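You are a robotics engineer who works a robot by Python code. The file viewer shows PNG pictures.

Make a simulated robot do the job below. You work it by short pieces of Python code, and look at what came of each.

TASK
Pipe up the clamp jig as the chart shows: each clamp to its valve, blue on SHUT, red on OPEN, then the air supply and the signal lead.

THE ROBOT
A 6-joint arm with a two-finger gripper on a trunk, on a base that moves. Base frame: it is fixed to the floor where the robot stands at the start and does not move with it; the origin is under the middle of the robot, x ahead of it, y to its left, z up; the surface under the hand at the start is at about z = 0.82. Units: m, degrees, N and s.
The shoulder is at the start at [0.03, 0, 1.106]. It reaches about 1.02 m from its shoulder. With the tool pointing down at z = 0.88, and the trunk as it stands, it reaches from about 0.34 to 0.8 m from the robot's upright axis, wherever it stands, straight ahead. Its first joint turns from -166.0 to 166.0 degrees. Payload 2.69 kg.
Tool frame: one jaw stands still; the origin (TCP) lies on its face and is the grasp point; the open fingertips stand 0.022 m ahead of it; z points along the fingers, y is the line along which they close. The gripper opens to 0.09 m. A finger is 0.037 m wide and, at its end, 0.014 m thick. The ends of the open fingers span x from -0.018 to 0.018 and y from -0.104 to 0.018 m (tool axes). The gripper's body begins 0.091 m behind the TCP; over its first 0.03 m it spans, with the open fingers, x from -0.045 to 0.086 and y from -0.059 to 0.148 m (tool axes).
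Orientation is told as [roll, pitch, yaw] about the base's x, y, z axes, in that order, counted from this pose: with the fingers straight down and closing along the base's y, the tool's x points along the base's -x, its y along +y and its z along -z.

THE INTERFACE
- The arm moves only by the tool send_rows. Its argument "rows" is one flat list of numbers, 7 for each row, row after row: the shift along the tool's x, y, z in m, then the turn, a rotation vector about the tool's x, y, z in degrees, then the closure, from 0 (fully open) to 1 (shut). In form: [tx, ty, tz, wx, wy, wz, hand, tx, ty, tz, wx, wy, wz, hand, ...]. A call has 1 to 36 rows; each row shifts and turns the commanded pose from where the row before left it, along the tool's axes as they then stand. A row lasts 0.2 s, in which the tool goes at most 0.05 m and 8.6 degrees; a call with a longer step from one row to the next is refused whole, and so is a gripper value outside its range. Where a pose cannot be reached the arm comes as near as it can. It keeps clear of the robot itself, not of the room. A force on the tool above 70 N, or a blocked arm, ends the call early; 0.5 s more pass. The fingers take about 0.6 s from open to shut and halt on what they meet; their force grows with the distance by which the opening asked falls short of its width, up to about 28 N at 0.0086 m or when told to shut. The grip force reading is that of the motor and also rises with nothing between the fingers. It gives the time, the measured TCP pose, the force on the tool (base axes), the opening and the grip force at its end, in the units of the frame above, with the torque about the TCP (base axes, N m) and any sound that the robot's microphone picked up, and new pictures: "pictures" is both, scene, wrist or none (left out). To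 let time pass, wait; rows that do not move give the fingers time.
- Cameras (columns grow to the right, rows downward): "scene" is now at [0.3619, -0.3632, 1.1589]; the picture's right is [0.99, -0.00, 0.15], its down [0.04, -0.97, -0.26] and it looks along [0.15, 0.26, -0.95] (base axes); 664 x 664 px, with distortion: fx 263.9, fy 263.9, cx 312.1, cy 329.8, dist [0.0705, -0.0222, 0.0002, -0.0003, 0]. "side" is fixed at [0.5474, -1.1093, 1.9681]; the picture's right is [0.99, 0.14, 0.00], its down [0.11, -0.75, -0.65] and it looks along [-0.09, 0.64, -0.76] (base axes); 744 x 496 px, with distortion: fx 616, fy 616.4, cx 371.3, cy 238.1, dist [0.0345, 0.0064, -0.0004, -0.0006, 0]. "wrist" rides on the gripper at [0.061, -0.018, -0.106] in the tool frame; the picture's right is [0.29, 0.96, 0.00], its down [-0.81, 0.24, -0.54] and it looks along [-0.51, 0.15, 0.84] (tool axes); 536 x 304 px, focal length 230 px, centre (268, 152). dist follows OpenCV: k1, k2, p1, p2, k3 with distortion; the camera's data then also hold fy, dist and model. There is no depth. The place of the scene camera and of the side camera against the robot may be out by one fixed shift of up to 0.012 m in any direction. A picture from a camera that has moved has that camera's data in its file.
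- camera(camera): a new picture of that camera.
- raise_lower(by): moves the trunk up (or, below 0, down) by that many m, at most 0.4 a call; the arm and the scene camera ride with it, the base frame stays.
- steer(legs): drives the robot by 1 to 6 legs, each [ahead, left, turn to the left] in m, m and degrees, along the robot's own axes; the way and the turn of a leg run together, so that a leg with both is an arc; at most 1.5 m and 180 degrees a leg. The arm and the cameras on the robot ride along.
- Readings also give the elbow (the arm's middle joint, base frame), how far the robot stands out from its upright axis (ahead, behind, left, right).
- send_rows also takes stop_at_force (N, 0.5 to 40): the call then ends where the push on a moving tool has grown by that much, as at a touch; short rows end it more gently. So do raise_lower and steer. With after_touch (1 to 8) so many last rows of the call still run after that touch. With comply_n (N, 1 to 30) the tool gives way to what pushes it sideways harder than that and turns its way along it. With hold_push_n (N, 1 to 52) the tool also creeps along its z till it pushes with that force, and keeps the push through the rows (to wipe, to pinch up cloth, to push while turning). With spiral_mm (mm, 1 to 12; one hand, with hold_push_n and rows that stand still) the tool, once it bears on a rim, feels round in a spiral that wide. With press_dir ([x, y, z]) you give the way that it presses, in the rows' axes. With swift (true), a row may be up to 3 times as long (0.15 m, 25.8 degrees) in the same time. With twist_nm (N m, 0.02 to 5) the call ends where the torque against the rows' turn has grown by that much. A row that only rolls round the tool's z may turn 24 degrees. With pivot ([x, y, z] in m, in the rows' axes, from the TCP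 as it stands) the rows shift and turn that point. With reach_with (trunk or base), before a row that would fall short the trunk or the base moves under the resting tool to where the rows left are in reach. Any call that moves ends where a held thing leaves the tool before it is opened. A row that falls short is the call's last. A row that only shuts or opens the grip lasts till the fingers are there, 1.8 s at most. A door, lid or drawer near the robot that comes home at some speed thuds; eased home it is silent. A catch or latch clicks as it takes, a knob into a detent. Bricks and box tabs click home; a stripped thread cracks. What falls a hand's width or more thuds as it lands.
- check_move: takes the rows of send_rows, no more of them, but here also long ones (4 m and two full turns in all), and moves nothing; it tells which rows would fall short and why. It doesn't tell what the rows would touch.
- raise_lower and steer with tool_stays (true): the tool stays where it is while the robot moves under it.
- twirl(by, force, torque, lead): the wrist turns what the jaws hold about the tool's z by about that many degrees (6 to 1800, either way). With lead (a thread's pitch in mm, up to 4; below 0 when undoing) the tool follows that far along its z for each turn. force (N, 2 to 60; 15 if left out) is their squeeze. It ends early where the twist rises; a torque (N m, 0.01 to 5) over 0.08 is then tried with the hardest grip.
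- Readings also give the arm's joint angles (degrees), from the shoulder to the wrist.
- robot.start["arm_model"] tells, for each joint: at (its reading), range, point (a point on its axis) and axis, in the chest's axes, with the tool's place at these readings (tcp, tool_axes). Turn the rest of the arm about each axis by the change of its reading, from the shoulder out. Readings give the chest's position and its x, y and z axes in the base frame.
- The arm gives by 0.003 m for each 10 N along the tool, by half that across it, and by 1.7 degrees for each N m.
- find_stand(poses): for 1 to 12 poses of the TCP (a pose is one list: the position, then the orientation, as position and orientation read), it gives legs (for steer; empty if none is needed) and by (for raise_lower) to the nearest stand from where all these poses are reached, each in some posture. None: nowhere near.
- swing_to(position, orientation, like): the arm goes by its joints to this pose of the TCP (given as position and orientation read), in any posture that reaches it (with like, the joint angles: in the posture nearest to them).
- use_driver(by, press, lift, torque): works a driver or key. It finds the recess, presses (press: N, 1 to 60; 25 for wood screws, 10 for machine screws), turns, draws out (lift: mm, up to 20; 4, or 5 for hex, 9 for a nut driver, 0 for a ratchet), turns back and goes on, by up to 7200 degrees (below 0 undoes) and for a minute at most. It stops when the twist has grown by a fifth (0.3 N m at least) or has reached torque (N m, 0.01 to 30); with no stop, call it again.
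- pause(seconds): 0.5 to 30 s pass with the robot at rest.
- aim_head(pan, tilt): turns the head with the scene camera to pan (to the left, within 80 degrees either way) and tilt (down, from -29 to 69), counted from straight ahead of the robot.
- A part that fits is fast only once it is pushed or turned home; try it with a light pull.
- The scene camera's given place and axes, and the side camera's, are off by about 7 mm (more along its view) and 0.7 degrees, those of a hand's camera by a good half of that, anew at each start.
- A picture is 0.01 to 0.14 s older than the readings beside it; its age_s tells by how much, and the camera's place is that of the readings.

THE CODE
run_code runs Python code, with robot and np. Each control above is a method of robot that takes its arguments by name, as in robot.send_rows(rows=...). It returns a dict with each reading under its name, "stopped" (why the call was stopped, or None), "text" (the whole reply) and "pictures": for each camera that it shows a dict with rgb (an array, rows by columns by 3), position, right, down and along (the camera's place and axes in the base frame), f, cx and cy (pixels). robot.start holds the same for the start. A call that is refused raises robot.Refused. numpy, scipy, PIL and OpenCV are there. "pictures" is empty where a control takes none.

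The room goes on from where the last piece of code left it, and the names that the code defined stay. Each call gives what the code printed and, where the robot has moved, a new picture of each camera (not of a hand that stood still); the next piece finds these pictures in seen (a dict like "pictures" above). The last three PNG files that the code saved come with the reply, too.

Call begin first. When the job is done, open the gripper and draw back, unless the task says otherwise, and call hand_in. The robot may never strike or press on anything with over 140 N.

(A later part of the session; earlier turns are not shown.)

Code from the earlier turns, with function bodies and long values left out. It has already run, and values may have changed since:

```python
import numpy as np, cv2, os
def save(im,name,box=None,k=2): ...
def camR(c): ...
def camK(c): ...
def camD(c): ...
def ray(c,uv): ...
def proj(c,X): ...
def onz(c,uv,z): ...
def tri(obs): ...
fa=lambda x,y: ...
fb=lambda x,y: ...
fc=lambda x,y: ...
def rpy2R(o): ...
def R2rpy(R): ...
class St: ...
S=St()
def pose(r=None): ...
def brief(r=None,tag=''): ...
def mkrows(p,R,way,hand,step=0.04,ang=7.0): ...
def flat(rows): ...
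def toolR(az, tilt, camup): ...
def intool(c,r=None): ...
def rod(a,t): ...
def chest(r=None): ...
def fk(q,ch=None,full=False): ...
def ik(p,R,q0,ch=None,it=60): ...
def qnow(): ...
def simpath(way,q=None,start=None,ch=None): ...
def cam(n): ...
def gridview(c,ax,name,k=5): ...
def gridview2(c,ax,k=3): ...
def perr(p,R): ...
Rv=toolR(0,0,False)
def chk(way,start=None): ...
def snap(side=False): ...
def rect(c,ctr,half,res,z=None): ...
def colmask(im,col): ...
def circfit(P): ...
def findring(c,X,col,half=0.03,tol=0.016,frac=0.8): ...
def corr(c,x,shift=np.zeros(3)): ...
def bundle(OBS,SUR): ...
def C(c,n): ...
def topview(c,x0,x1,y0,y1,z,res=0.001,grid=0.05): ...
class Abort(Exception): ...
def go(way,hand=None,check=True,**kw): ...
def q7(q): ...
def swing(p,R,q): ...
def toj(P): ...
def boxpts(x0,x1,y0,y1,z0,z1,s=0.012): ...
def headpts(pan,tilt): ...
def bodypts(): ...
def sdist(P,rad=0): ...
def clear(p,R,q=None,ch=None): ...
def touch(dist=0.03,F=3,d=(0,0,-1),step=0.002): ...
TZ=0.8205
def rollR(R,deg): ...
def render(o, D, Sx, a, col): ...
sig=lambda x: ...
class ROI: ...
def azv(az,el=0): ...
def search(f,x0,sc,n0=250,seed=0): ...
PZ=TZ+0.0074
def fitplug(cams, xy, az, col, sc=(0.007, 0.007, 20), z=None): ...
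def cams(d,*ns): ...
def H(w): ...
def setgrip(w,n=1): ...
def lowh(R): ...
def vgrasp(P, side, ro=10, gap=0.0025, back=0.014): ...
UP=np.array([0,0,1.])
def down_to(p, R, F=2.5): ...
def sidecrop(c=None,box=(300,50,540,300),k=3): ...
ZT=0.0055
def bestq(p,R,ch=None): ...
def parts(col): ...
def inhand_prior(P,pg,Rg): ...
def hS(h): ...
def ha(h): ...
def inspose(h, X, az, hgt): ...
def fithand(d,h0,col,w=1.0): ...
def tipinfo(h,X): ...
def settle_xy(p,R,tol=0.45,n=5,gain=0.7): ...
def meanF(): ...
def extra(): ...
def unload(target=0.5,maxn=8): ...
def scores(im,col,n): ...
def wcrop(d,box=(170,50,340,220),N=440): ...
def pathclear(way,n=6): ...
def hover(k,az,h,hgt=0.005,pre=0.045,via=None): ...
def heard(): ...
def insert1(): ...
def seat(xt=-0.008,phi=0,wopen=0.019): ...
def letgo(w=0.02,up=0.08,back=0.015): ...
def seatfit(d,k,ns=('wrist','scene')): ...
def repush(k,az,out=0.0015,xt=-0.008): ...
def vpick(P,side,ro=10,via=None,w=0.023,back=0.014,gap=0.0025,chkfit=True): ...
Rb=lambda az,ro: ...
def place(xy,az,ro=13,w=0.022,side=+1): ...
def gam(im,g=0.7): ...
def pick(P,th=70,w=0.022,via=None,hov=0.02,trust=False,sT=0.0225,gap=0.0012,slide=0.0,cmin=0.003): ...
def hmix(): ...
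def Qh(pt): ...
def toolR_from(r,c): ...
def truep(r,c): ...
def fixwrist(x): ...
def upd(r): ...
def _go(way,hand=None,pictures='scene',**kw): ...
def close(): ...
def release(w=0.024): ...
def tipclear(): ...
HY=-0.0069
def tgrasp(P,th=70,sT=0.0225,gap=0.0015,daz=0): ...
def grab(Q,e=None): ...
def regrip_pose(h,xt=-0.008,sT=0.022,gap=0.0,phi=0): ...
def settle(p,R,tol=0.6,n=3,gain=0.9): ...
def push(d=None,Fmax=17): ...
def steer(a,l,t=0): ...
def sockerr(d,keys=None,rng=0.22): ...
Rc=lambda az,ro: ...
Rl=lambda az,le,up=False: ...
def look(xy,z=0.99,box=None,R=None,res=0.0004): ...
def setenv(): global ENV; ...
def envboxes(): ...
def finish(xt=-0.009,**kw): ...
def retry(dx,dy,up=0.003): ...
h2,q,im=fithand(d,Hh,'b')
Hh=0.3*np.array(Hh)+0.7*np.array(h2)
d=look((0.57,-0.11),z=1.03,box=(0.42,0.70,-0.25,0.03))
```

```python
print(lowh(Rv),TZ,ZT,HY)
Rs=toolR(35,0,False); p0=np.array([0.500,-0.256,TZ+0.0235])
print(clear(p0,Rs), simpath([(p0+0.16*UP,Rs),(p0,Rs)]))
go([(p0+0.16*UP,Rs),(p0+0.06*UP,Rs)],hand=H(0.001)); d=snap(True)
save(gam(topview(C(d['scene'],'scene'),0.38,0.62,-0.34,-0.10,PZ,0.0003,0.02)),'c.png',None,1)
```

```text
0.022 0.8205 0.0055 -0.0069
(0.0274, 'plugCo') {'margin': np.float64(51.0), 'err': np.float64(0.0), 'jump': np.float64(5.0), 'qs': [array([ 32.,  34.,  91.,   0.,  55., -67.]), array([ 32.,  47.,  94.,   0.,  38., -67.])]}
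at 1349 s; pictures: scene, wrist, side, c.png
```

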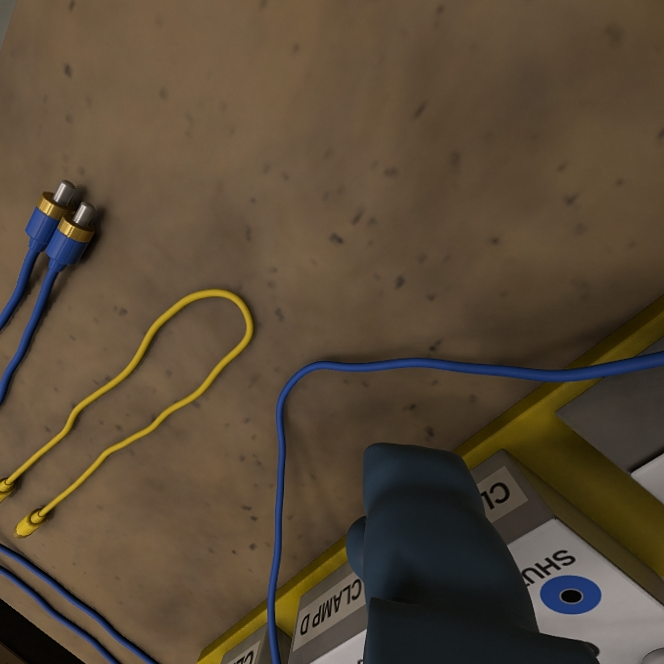

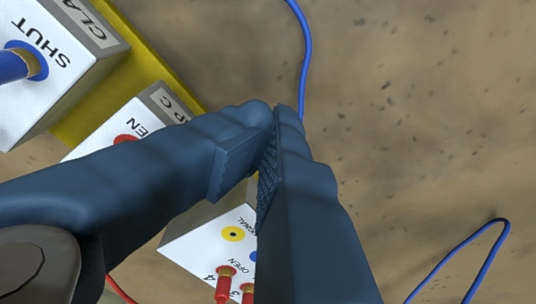

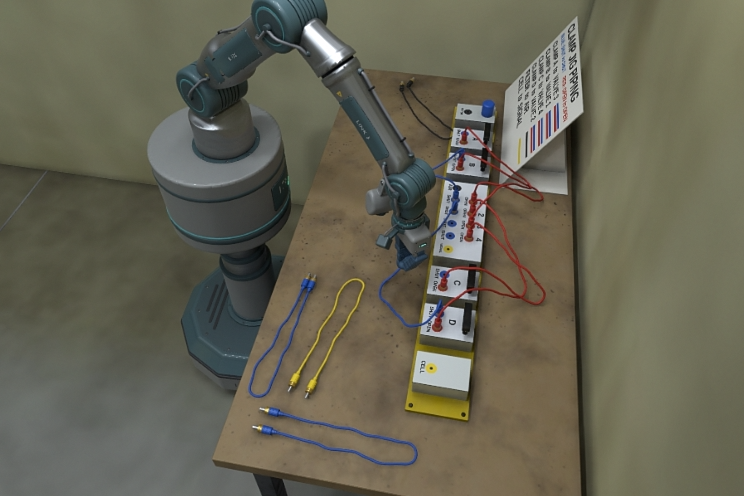

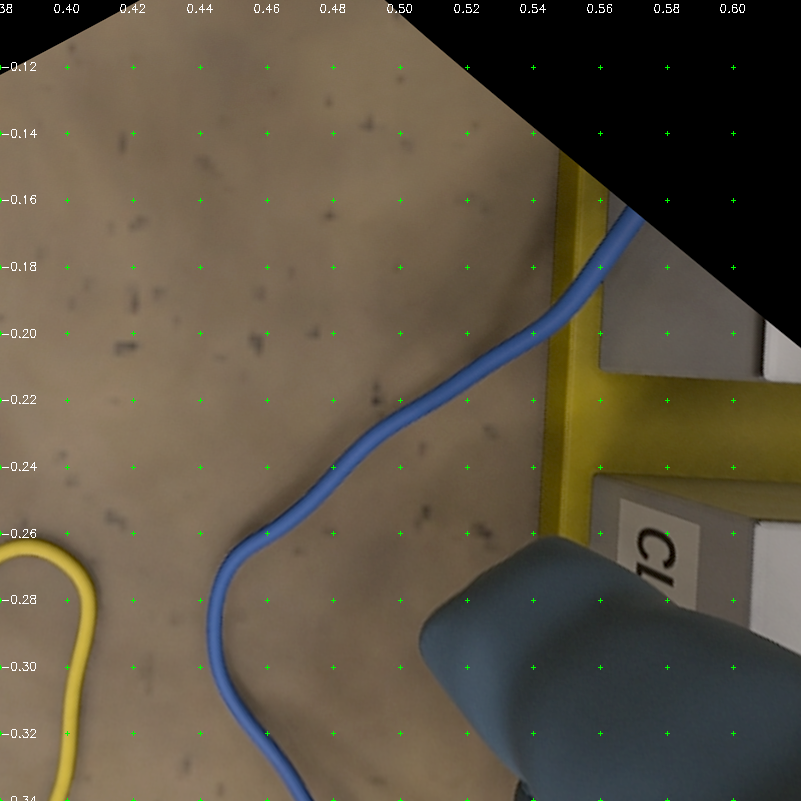

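```python
go([(p0+0.001*UP,Rs)],step=0.008,stop_at_force=4); brief()
if not S.r['stopped']:
    go([(np.array([0.468,-0.18,p0[2]+0.001]),Rs)],step=0.005,stop_at_force=3); brief()
    d=snap(True); save(d['side']['rgb'],'a.png',(350,170,500,350),5)
```

```text
t 1352.1 p [0.49964, -0.25661, 0.84425] o [0.269, -0.124, 35.007] F [-0.3, 0.5, -0.1] w 0.0 g 20.3 q [31.9, 46.8, 0.0, 95.1, 0.4, 38.1, -67.0] 
   >> joints allow a turn about the tool's z of: [240.0, -100.0]
 t 1356.0 p [0.46804, -0.18275, 0.84502] o [0.164, -0.149, 35.031] F [-0.2, -0.5, 0.2] w 0.0 g 20.3 q [26.8, 40.9, 0.0, 108.3, 0.4, 30.7, -62.1] 
   >> joints allow a turn about the tool's z of: [230.0, -110.0]
at 1357 s; pictures: scene, wrist, side, a.png
```

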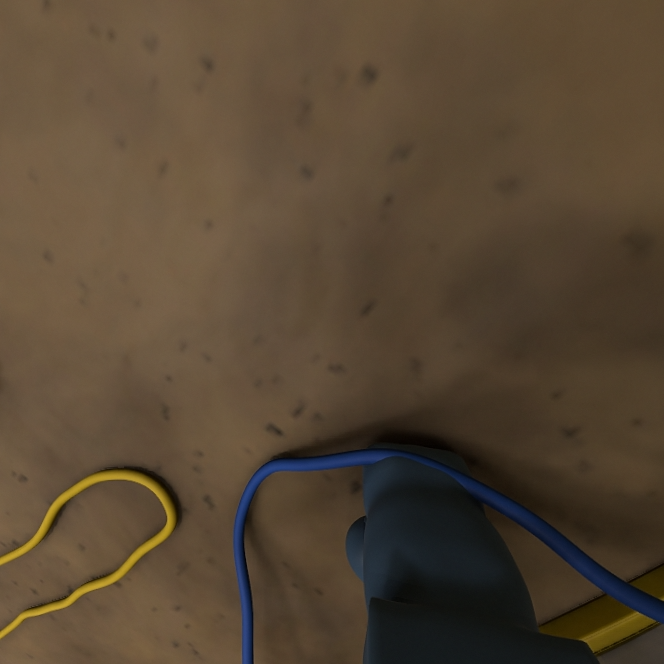

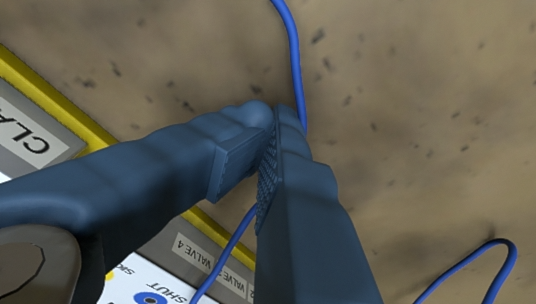

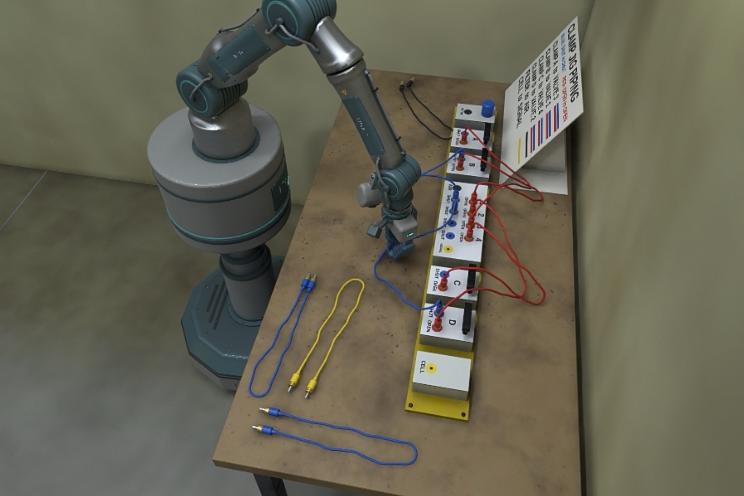

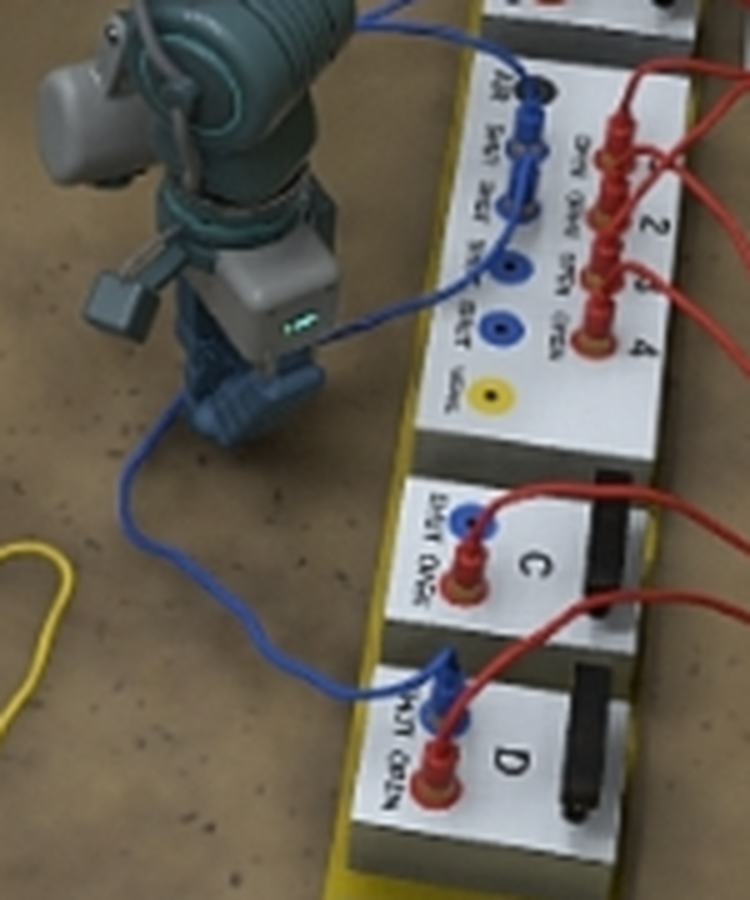

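```python
go([(np.array([0.465,-0.115,p0[2]+0.001]),Rs)],step=0.005,stop_at_force=2); brief()
d=snap(True); save(d['side']['rgb'],'a.png',(350,170,500,350),5)
```

```text
t 1359.8 p [0.46497, -0.11722, 0.84519] o [0.168, -0.102, 34.993] F [-0.8, -0.9, -0.5] w 0.0 g 19.9 q [20.2, 38.6, 0.0, 113.8, 0.4, 27.6, -55.4] 
   >> joints allow a turn about the tool's z of: [220.0, -110.0]
at 1360 s; pictures: scene, wrist, side, a.png
```

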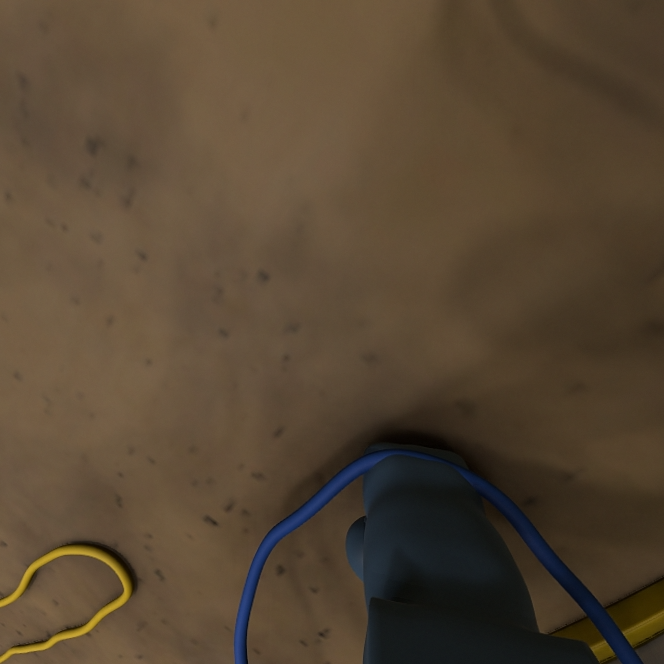

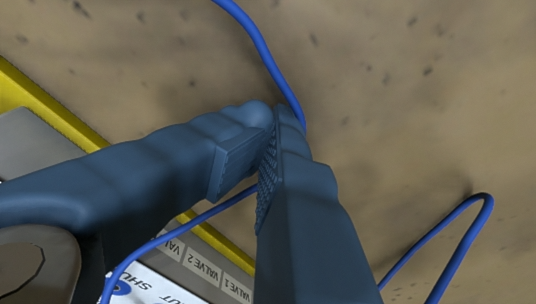

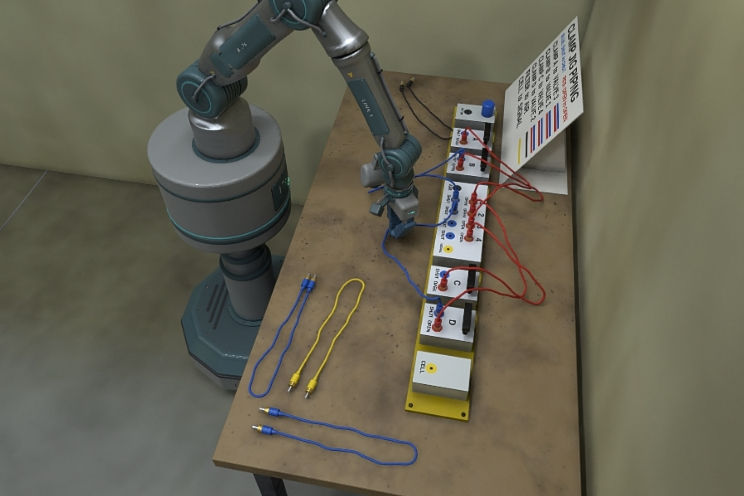

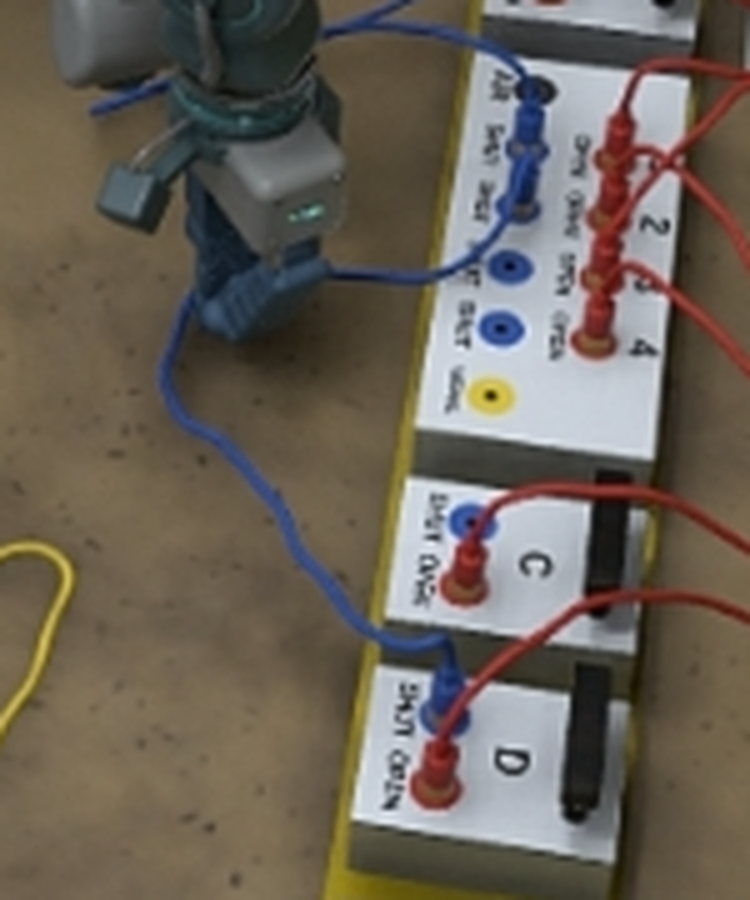

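```python
go([(np.array([0.478,-0.135,p0[2]+0.002]),Rs),(np.array([0.478,-0.135,1.0]),Rs)],step=0.01)
d=look((0.57,-0.11),z=1.0,box=(0.42,0.70,-0.25,0.03))
save(gam(topview(C(d['scene'],'scene'),0.50,0.68,-0.2,-0.02,0.89,0.0002,0.01)),'c.png',None,1)
save(d['wrist']['rgb'],'b.png',(268,0,468,150),5)
```

```text
at 1367 s; pictures: scene, wrist, side, c.png, b.png
```

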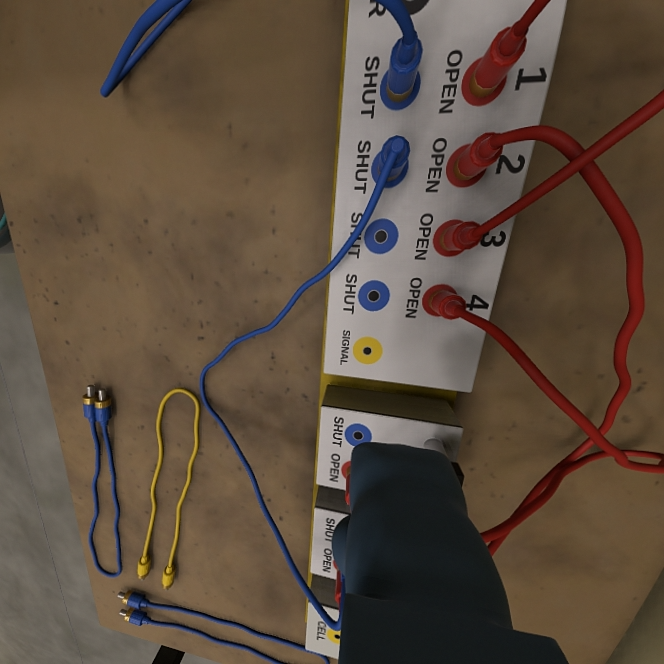

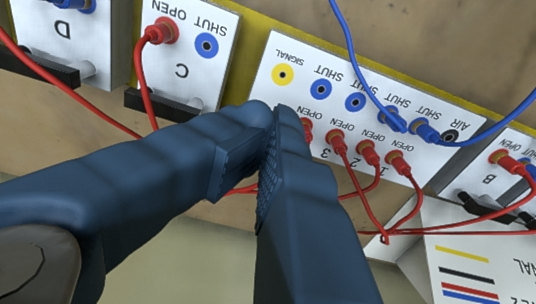

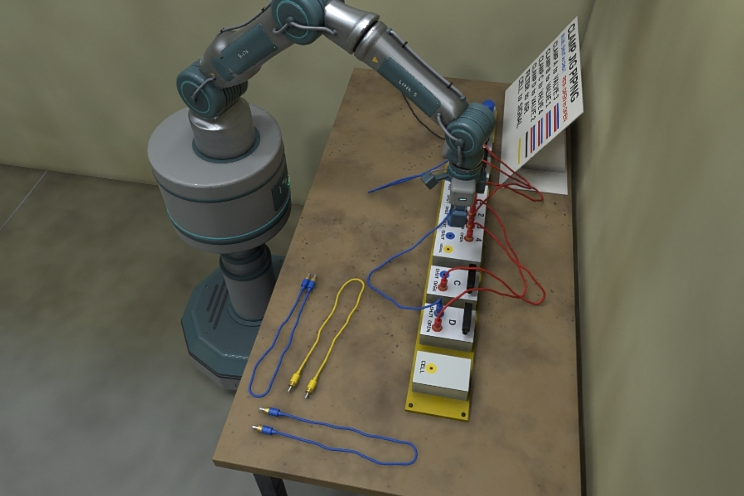

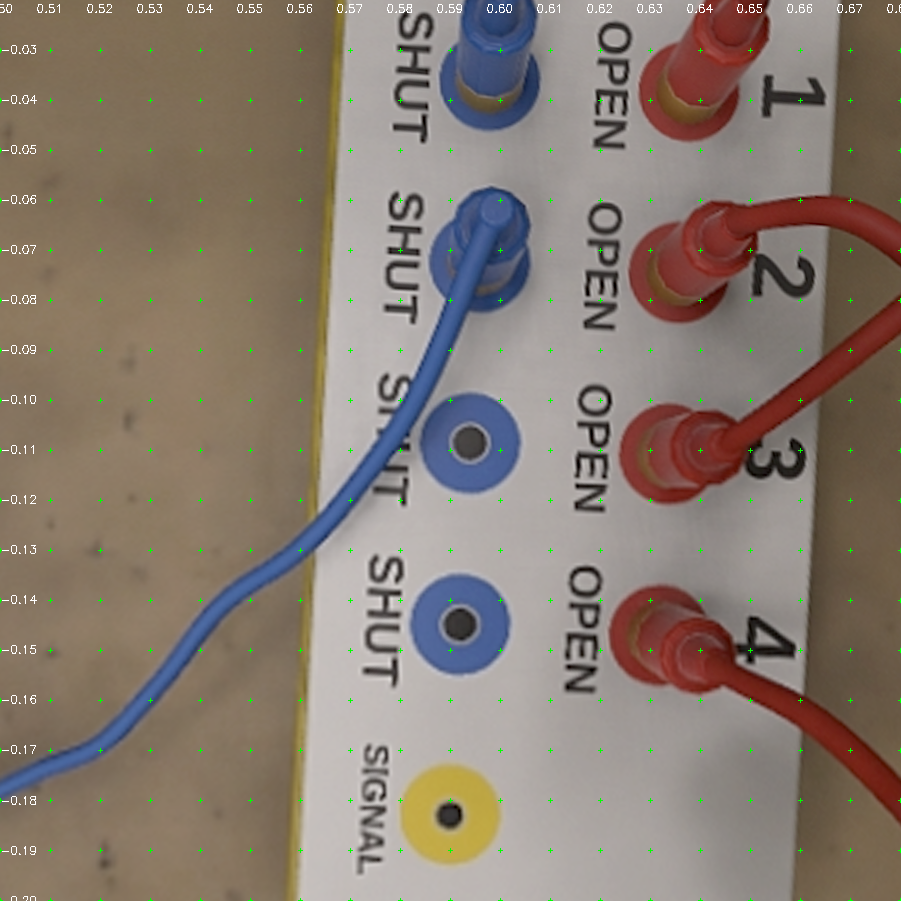

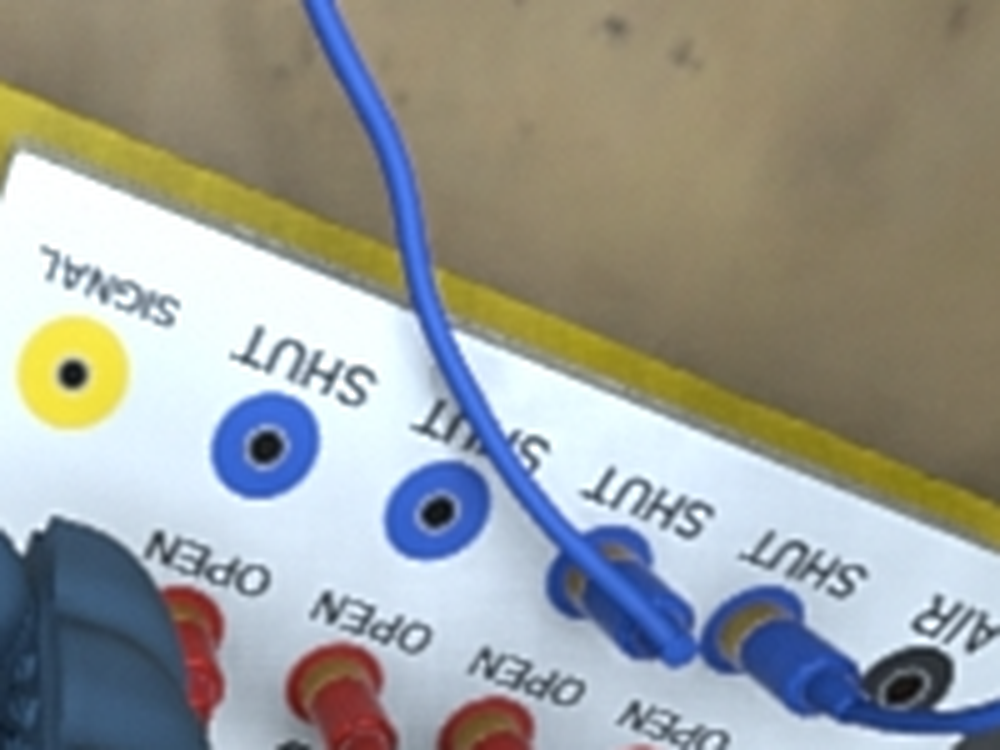

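```python
upd(robot.aim_head(pan=70,tilt=20))
Rs=toolR(0,0,False); p0=np.array([0.532,-0.207,0.861]); p1=np.array([0.538,-0.085,0.861])
print(clear(p0,Rs),clear(p1,Rs),toj(p0),toj(p1)); B=bodypts()@Rs.T+p1; print(B[:,2].min(),B[:,1].max())
go([(np.r_[p0[:2],1.0],Rs),(p0+0.05*UP,Rs)]); go([(p0,Rs)],step=0.008,stop_at_force=4); brief()
if not S.r['stopped']:
    go([(p1,Rs)],step=0.005,stop_at_force=2.5); brief()
    d=snap(True); save(d['side']['rgb'],'a.png',(350,170,500,350),5)
```

```text
(0.0459, 'plugCo') (0.0373, 'plugs2') [-0.0575 -0.1424  0.861 ] [-0.0582 -0.0203  0.861 ]
0.946 0.03291658648986642
 t 1372.2 p [0.53111, -0.20896, 0.8598] o [0.207, 0.01, 0.049] F [-0.2, 0.1, 0.7] w 0.0 g 20.2 q [26.4, 45.6, 0.0, 94.4, 0.3, 39.9, -26.5] 
   >> joints allow a turn about the tool's z of: [200.0, -140.0]
 t 1377.7 p [0.53646, -0.08609, 0.86101] o [0.156, -0.016, 0.038] F [-0.4, -0.1, 0.4] w 0.0 g 20.2 q [14.6, 41.8, 0.0, 102.4, 0.3, 35.6, -14.7] 
   >> joints allow a turn about the tool's z of: [180.0, -150.0]
at 1378 s; pictures: scene, wrist, side, a.png
```

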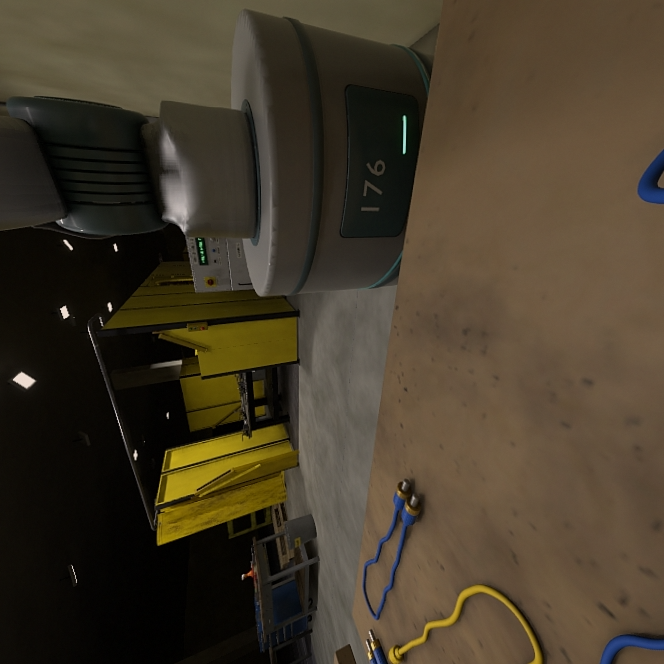

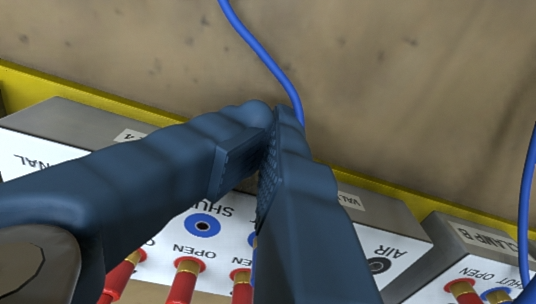

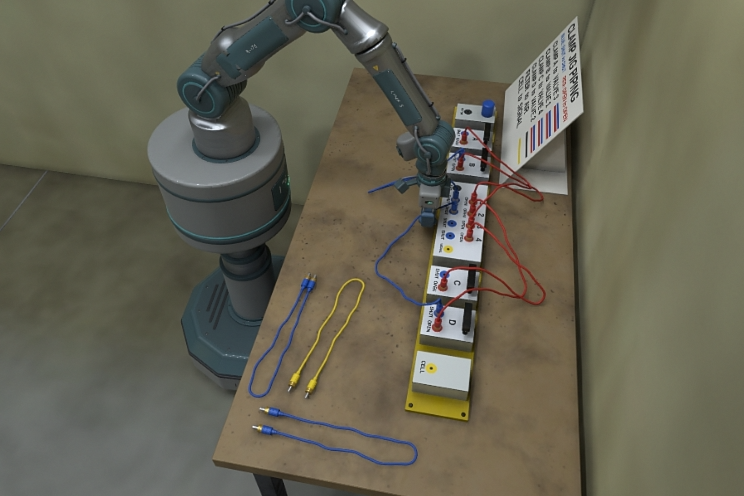

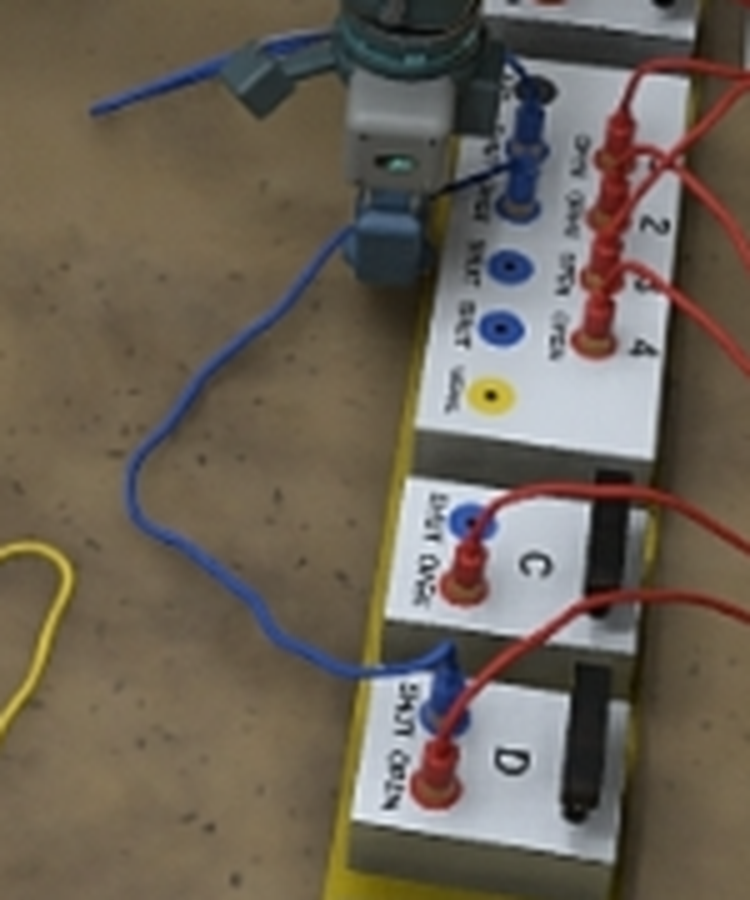

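```python
go([(np.array([0.50,-0.09,0.852]),Rs),(np.array([0.475,-0.11,0.846]),Rs)],step=0.005,stop_at_force=2.5); brief()
go([(np.array([0.49,-0.135,0.847]),Rs),(np.array([0.49,-0.135,1.0]),Rs)],step=0.008)
upd(robot.aim_head(pan=10,tilt=15))
d=look((0.57,-0.11),z=1.0)
save(gam(topview(C(d['scene'],'scene'),0.50,0.68,-0.2,-0.02,0.89,0.0003,0.01)),'c.png',None,1)
```

```text
t 1381.6 p [0.47216, -0.11142, 0.84591] o [0.254, -0.031, 0.012] F [1.3, -0.1, -0.2] w 0.0 g 20.3 q [19.3, 38.8, 0.0, 113.0, 0.6, 28.1, -19.7] 
   >> joints allow a turn about the tool's z of: [190.0, -150.0]
at 1390 s; pictures: scene, wrist, side, c.png
```

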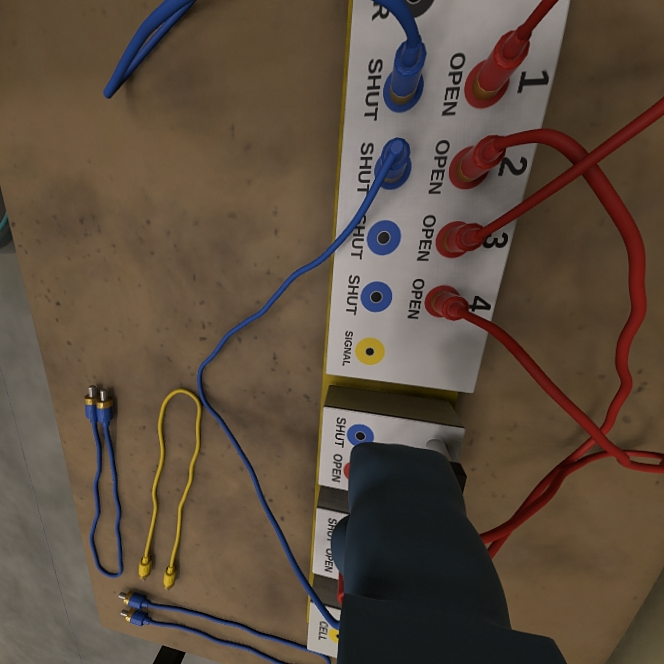

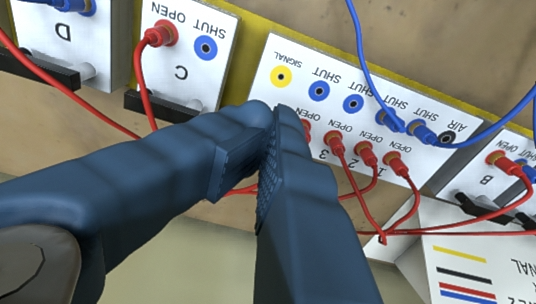

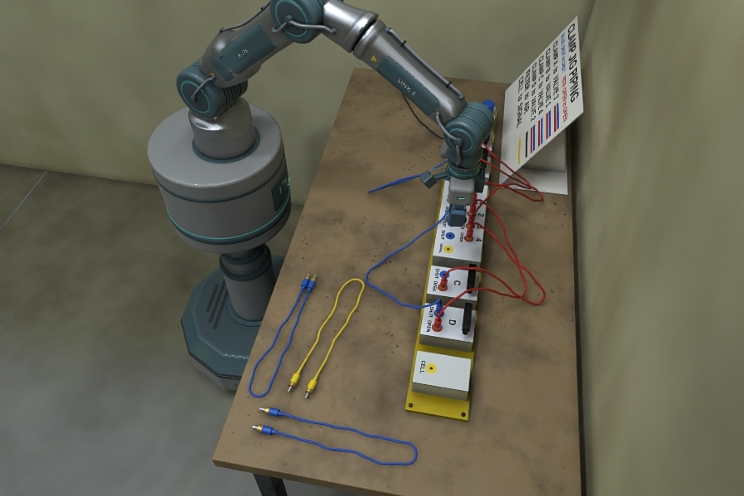

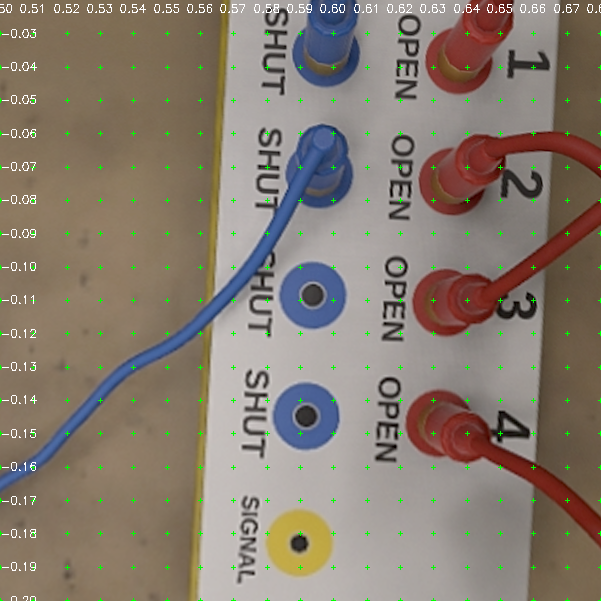

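```python
_go([S.cmd],hand=H(0.019),tail=4); d=snap(True)
c=C(d['wrist'],'wrist'); pp,RR=pose()
save(gam(d['wrist']['rgb']),'a.png',(0,50,400,304),4)
def toolpt(uv,x):
    o,dd=ray(c,uv); o=RR.T@(o-pp); dd=RR.T@dd; t=(x-o[0])/dd[0]; return ((o+t*dd)*1000).round(1)
print(S.r['width'])
```

```text
0.0189
at 1392 s; pictures: scene, wrist, side, a.png
```

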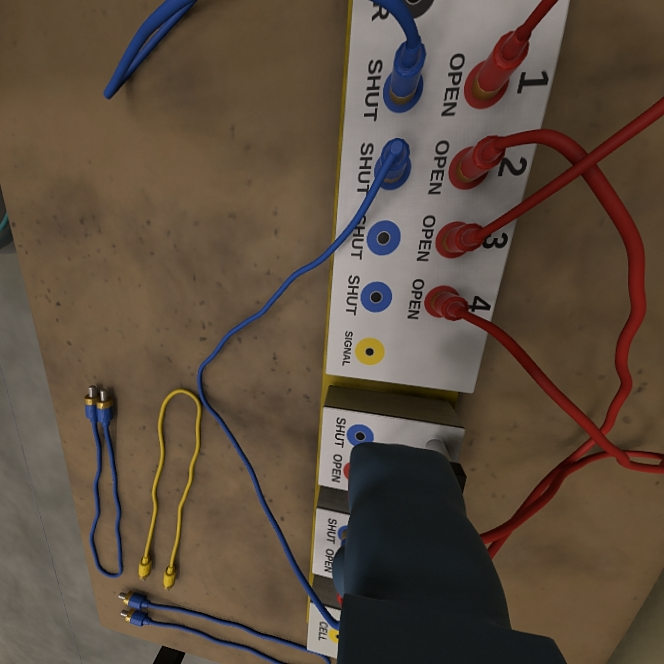

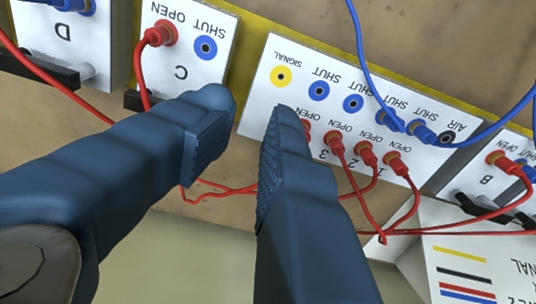

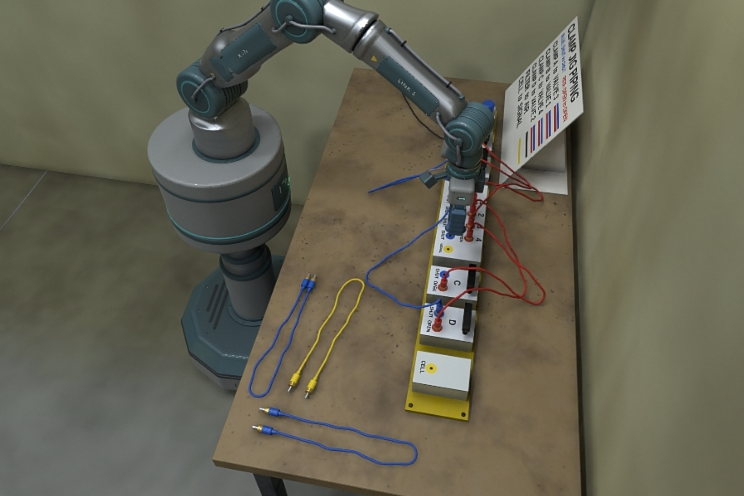

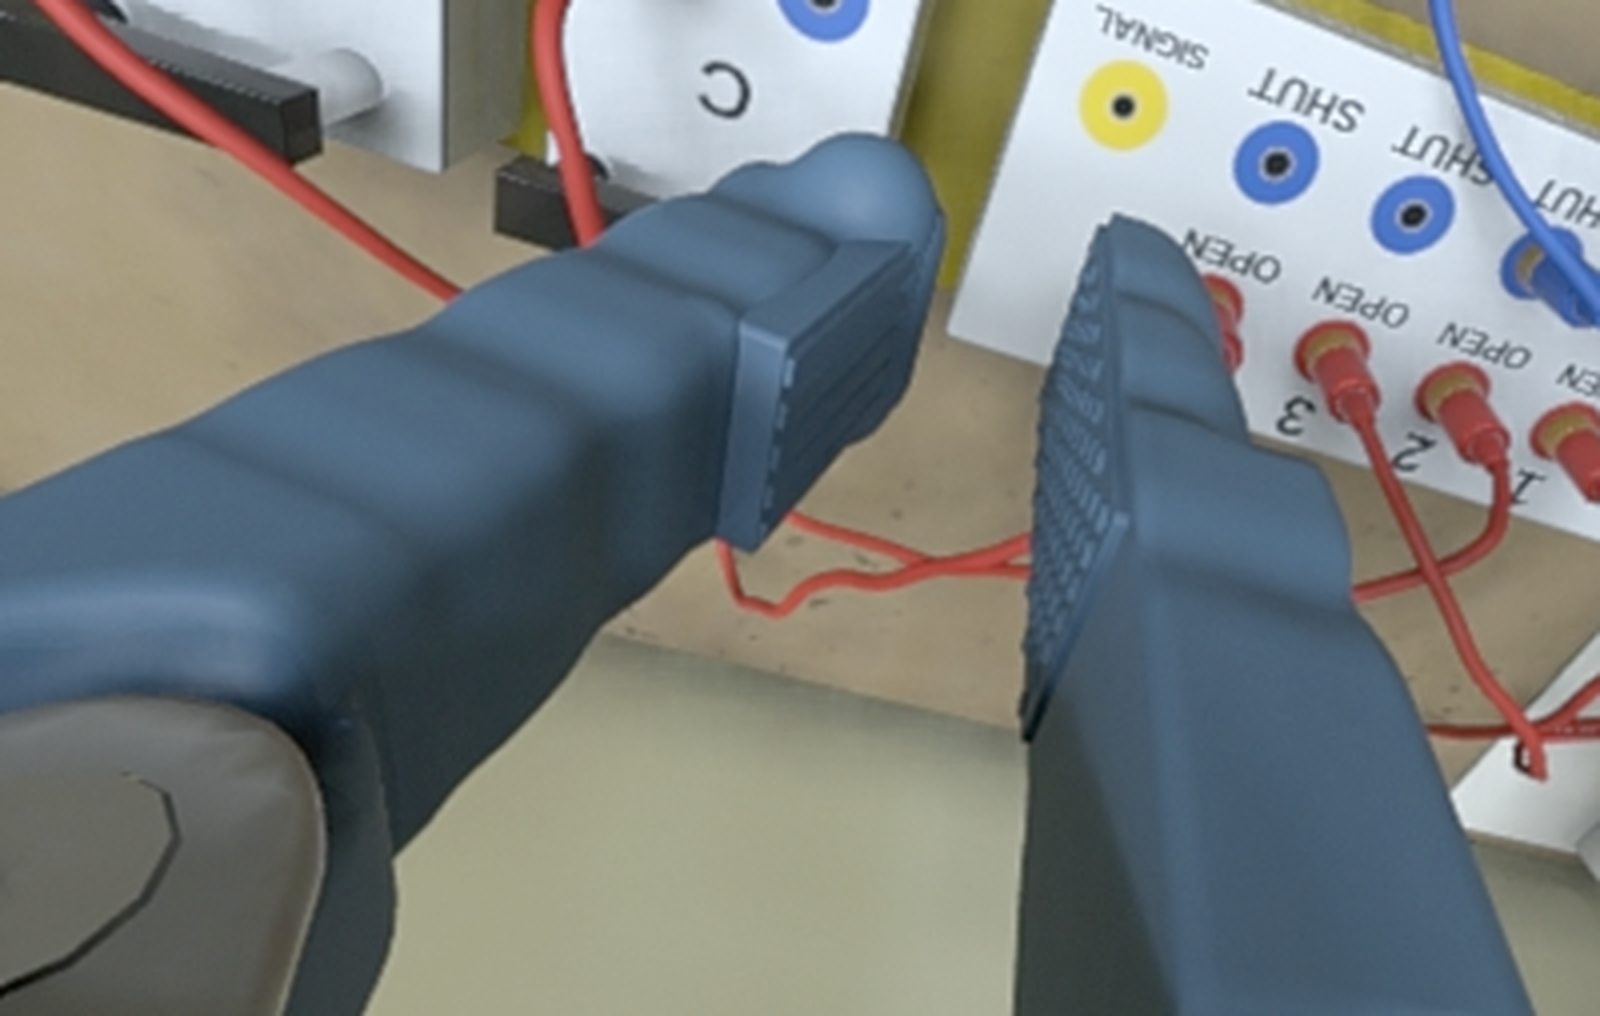

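```python
mv=[(940,215),(900,145),(830,138),(760,165),(700,195),(600,245),(450,305),(300,365),(150,440),(0,495)]
fx=[(1110,220),(1165,235),(1210,300),(1245,440),(1320,470),(1350,590),(1400,680),(1530,1010)]
for L in (mv,fx):
    for u,v in L:
        uv=(u/4,50+v/4); print(uv,toolpt(uv,0.010),toolpt(uv,0.015))
    print()
```

```text
(235.0, 103.75) [ 10.  -20.2  20.5] [ 15.  -19.8   8.2]
(225.0, 86.25) [ 10.  -29.8  44.3] [ 15.  -28.4  29.7]
(207.5, 84.5) [ 10.  -39.8  38.2] [ 15.  -37.4  24.1]
(190.0, 91.25) [ 10.  -45.3  20. ] [ 15.  -42.4   7.7]
(175.0, 98.75) [ 10.  -48.5   5.4] [ 15.  -45.2  -5.4]
(150.0, 111.25) [ 10.  -52.5 -13.3] [ 15.  -48.9 -22.2]
(112.5, 126.25) [ 10.  -58.  -30.7] [ 15.  -53.8 -38. ]
(75.0, 141.25) [ 10.  -61.9 -43.4] [ 15.  -57.4 -49.4]
(37.5, 160.0) [ 10.  -63.9 -54.3] [ 15.  -59.1 -59.2]
(0.0, 173.75) [ 10.  -66.6 -61.2] [ 15.  -61.6 -65.4]

(277.5, 105.0) [10.   5.7 38.2] [15.   3.6 24.2]
(291.25, 108.75) [10.  15.2 38.8] [15.  12.2 24.7]
(302.5, 125.0) [10.  20.3 17.6] [15.  16.8  5.6]
(311.25, 160.0) [ 10.   19.8 -18.6] [ 15.   16.3 -27. ]
(330.0, 167.5) [ 10.   28.4 -20.8] [ 15.   24.1 -29. ]
(337.5, 197.5) [ 10.   26.7 -40.4] [ 15.   22.5 -46.7]
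(350.0, 220.0) [ 10.   28.5 -50.7] [ 15.   24.2 -55.9]
(382.5, 302.5) [ 10.   28.9 -76.3] [ 15.   24.5 -79. ]
at 1392 s; pictures: none, as the robot has not moved
```

```python
go([([0.56,-0.2,1.1],Rv),([0.42,-0.2,1.12],Rv)])
steer(0.0,-0.36)
d=look((0.29,-0.60),z=0.99,box=(0.16,0.60,-0.76,-0.40)); brief()
P=fitplug(cams(d,'scene','wrist'),(0.27,-0.612),175,'b',(0.004,0.004,8)); print(P['S'],P['az'],P['q'])
P2=fitplug(cams(d,'scene','wrist'),(0.266,-0.65),175,'b',(0.004,0.004,8)); print(P2['S'],P2['az'],P2['q']); save(np.vstack([P['img'],P2['img']]),'a.png',None,1)
for PP in (P,P2):
    p,R=tgrasp(PP,63); q=bestq(p,R); print(p,q.round(0),clear(p,R,q),simpath([([0.29,-0.62,0.99],toolR(PP['az'],25,True)),(p+0.08*UP,R),(p,R)]))
```

```text
[-0.0331, -0.3122, 0.3] None 
 t 1399.4 p [0.32004, -0.69295, 0.98788] o [0.241, -0.007, 0.139] F [0.2, -0.3, -0.1] w 0.0189 g 0.0 q [50.5, 23.9, 0.0, 110.4, 0.2, 45.7, -50.5] 
   >> mean force: [-0.13, -0.22, 0.22] | joints allow a turn about the tool's z of: [220.0, -120.0]
[ 0.2586 -0.6107  0.8279] 173.67928351771414 [0.32, 0.07]
[ 0.2541 -0.6479  0.8279] 173.18427123751724 [0.27, 0.06]
[ 0.2803 -0.6047  0.8431] [ 33.  62.  91. -24.  88. -12.] (0.0216, 'table') {'margin': np.float64(21.7), 'err': np.float64(0.0), 'jump': np.float64(4.8), 'qs': [array([ 40.,  27., 110., -15.,  65., -24.]), array([ 33.,  52.,  94., -24.,  93., -14.]), array([ 33.,  62.,  91., -24.,  88., -12.])]}
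[ 0.2758 -0.6421  0.8431] [ 37.  63.  87. -26.  90. -14.] (0.0216, 'table') {'margin': np.float64(20.2), 'err': np.float64(0.0), 'jump': np.float64(4.8), 'qs': [array([ 40.,  27., 110., -15.,  65., -24.]), array([ 37.,  54.,  90., -26.,  95., -17.]), array([ 37.,  63.,  87., -26.,  90., -14.])]}
at 1399 s; pictures: scene, wrist, side, c.png, a.png
```

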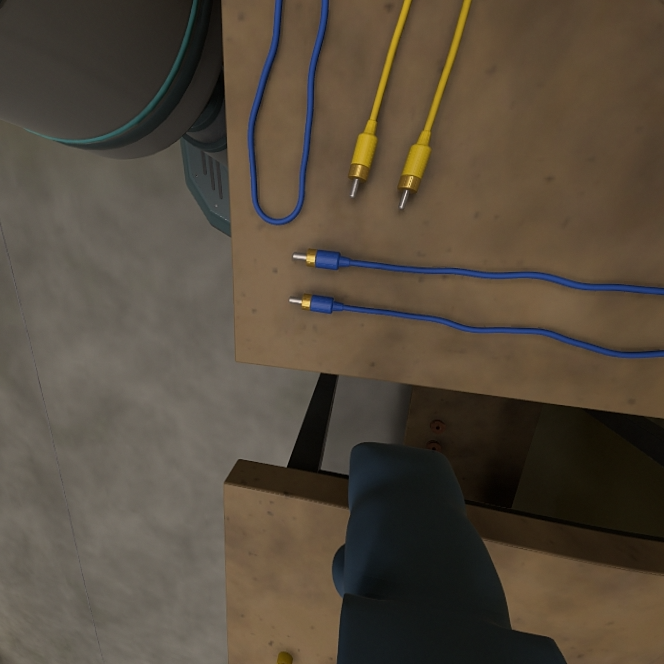

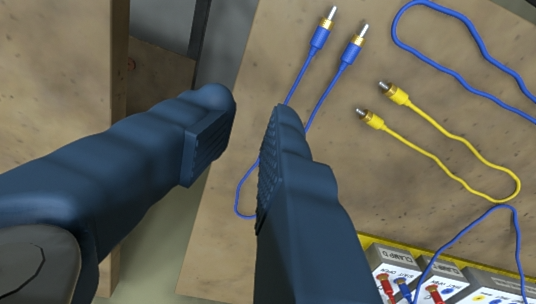

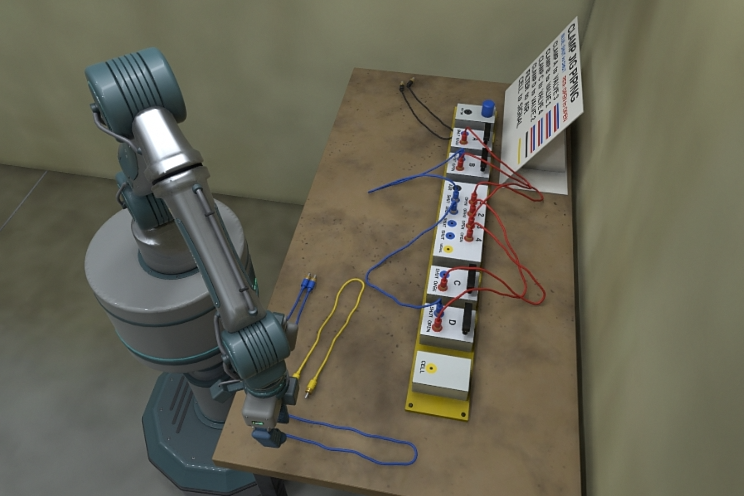

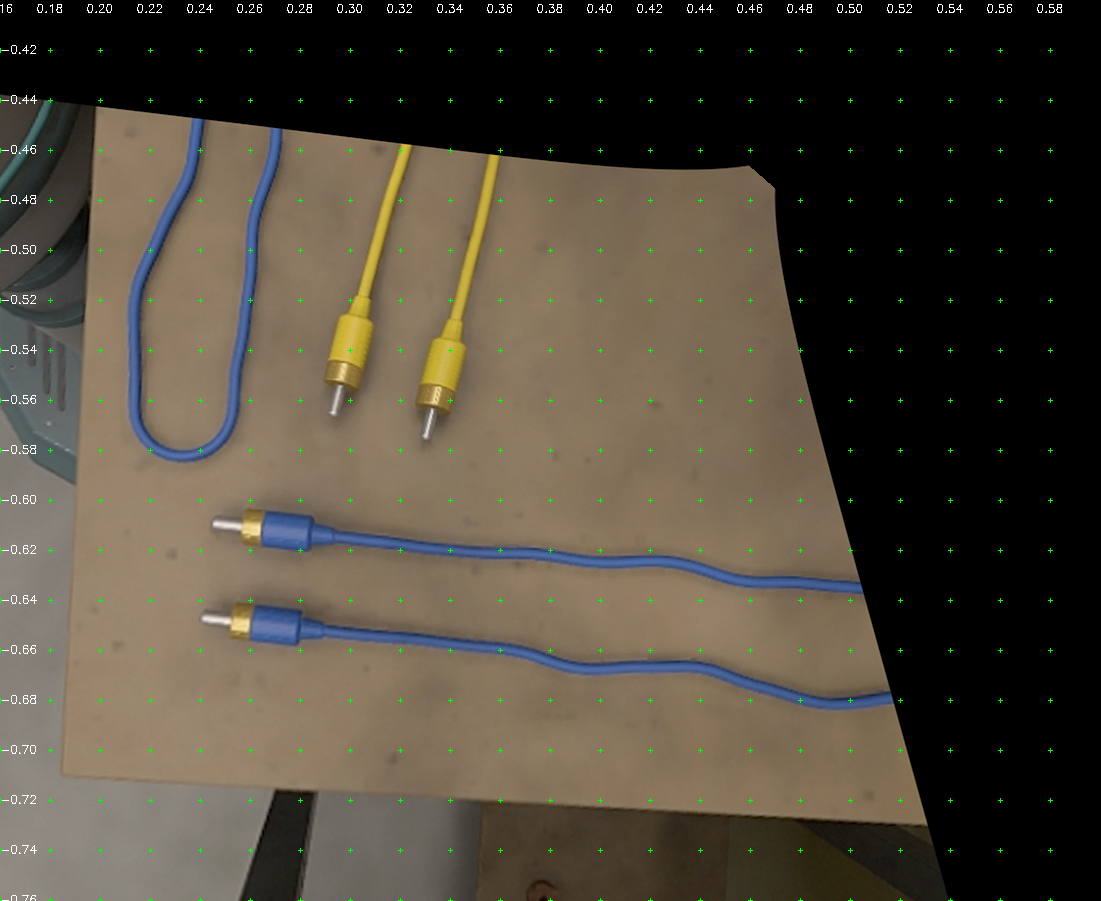

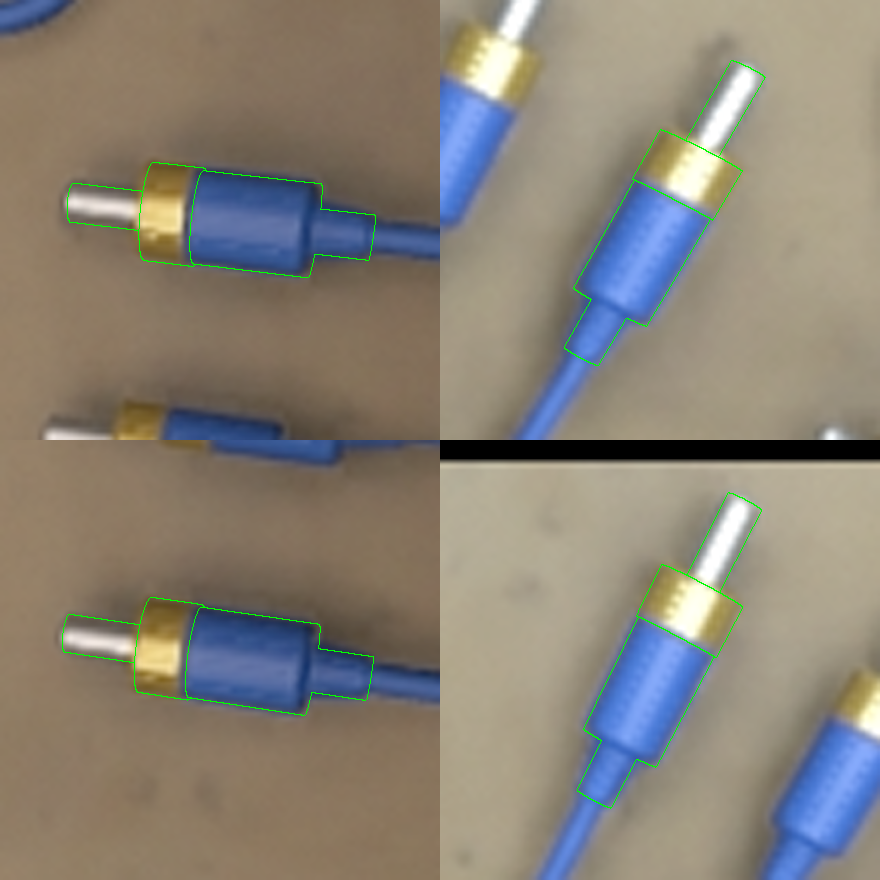

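```python
P=P2
Hh=pick(P,th=63,w=0.022,via=[([0.29,-0.65,0.99],toolR(P['az'],25,True))])
print(Hh); brief()
```

```text
pick [ 0.2758 -0.6424  0.8431] clear (0.0216, 'table')
refit [-0.   0.1  0. ] 0.2 [0.45]
down: dz 0.2 xy err [-0.3  0.2] F [0.0, -0.7, 1.8] True
width 0.0128 27.8 prior [-0.0041 -0.0069  0.026  63.1022  0.    ] fit [-0.0041 -0.0067  0.0261 63.5154 -1.618 ] 0.42
[-0.0041 -0.0067  0.0261 63.3088 -1.618 ]
 t 1413.1 p [0.27527, -0.64201, 0.86274] o [0.197, 63.057, -6.395] F [0.1, 0.0, -0.3] w 0.0128 g 27.8 q [36.5, 60.2, 0.0, 88.8, -26.2, 90.5, -14.8] 
   >> mean force: [0.06, 0.51, -0.19] | joints allow a turn about the tool's z of: [180.0, -150.0]
at 1413 s; pictures: scene, wrist, side, a.png
```

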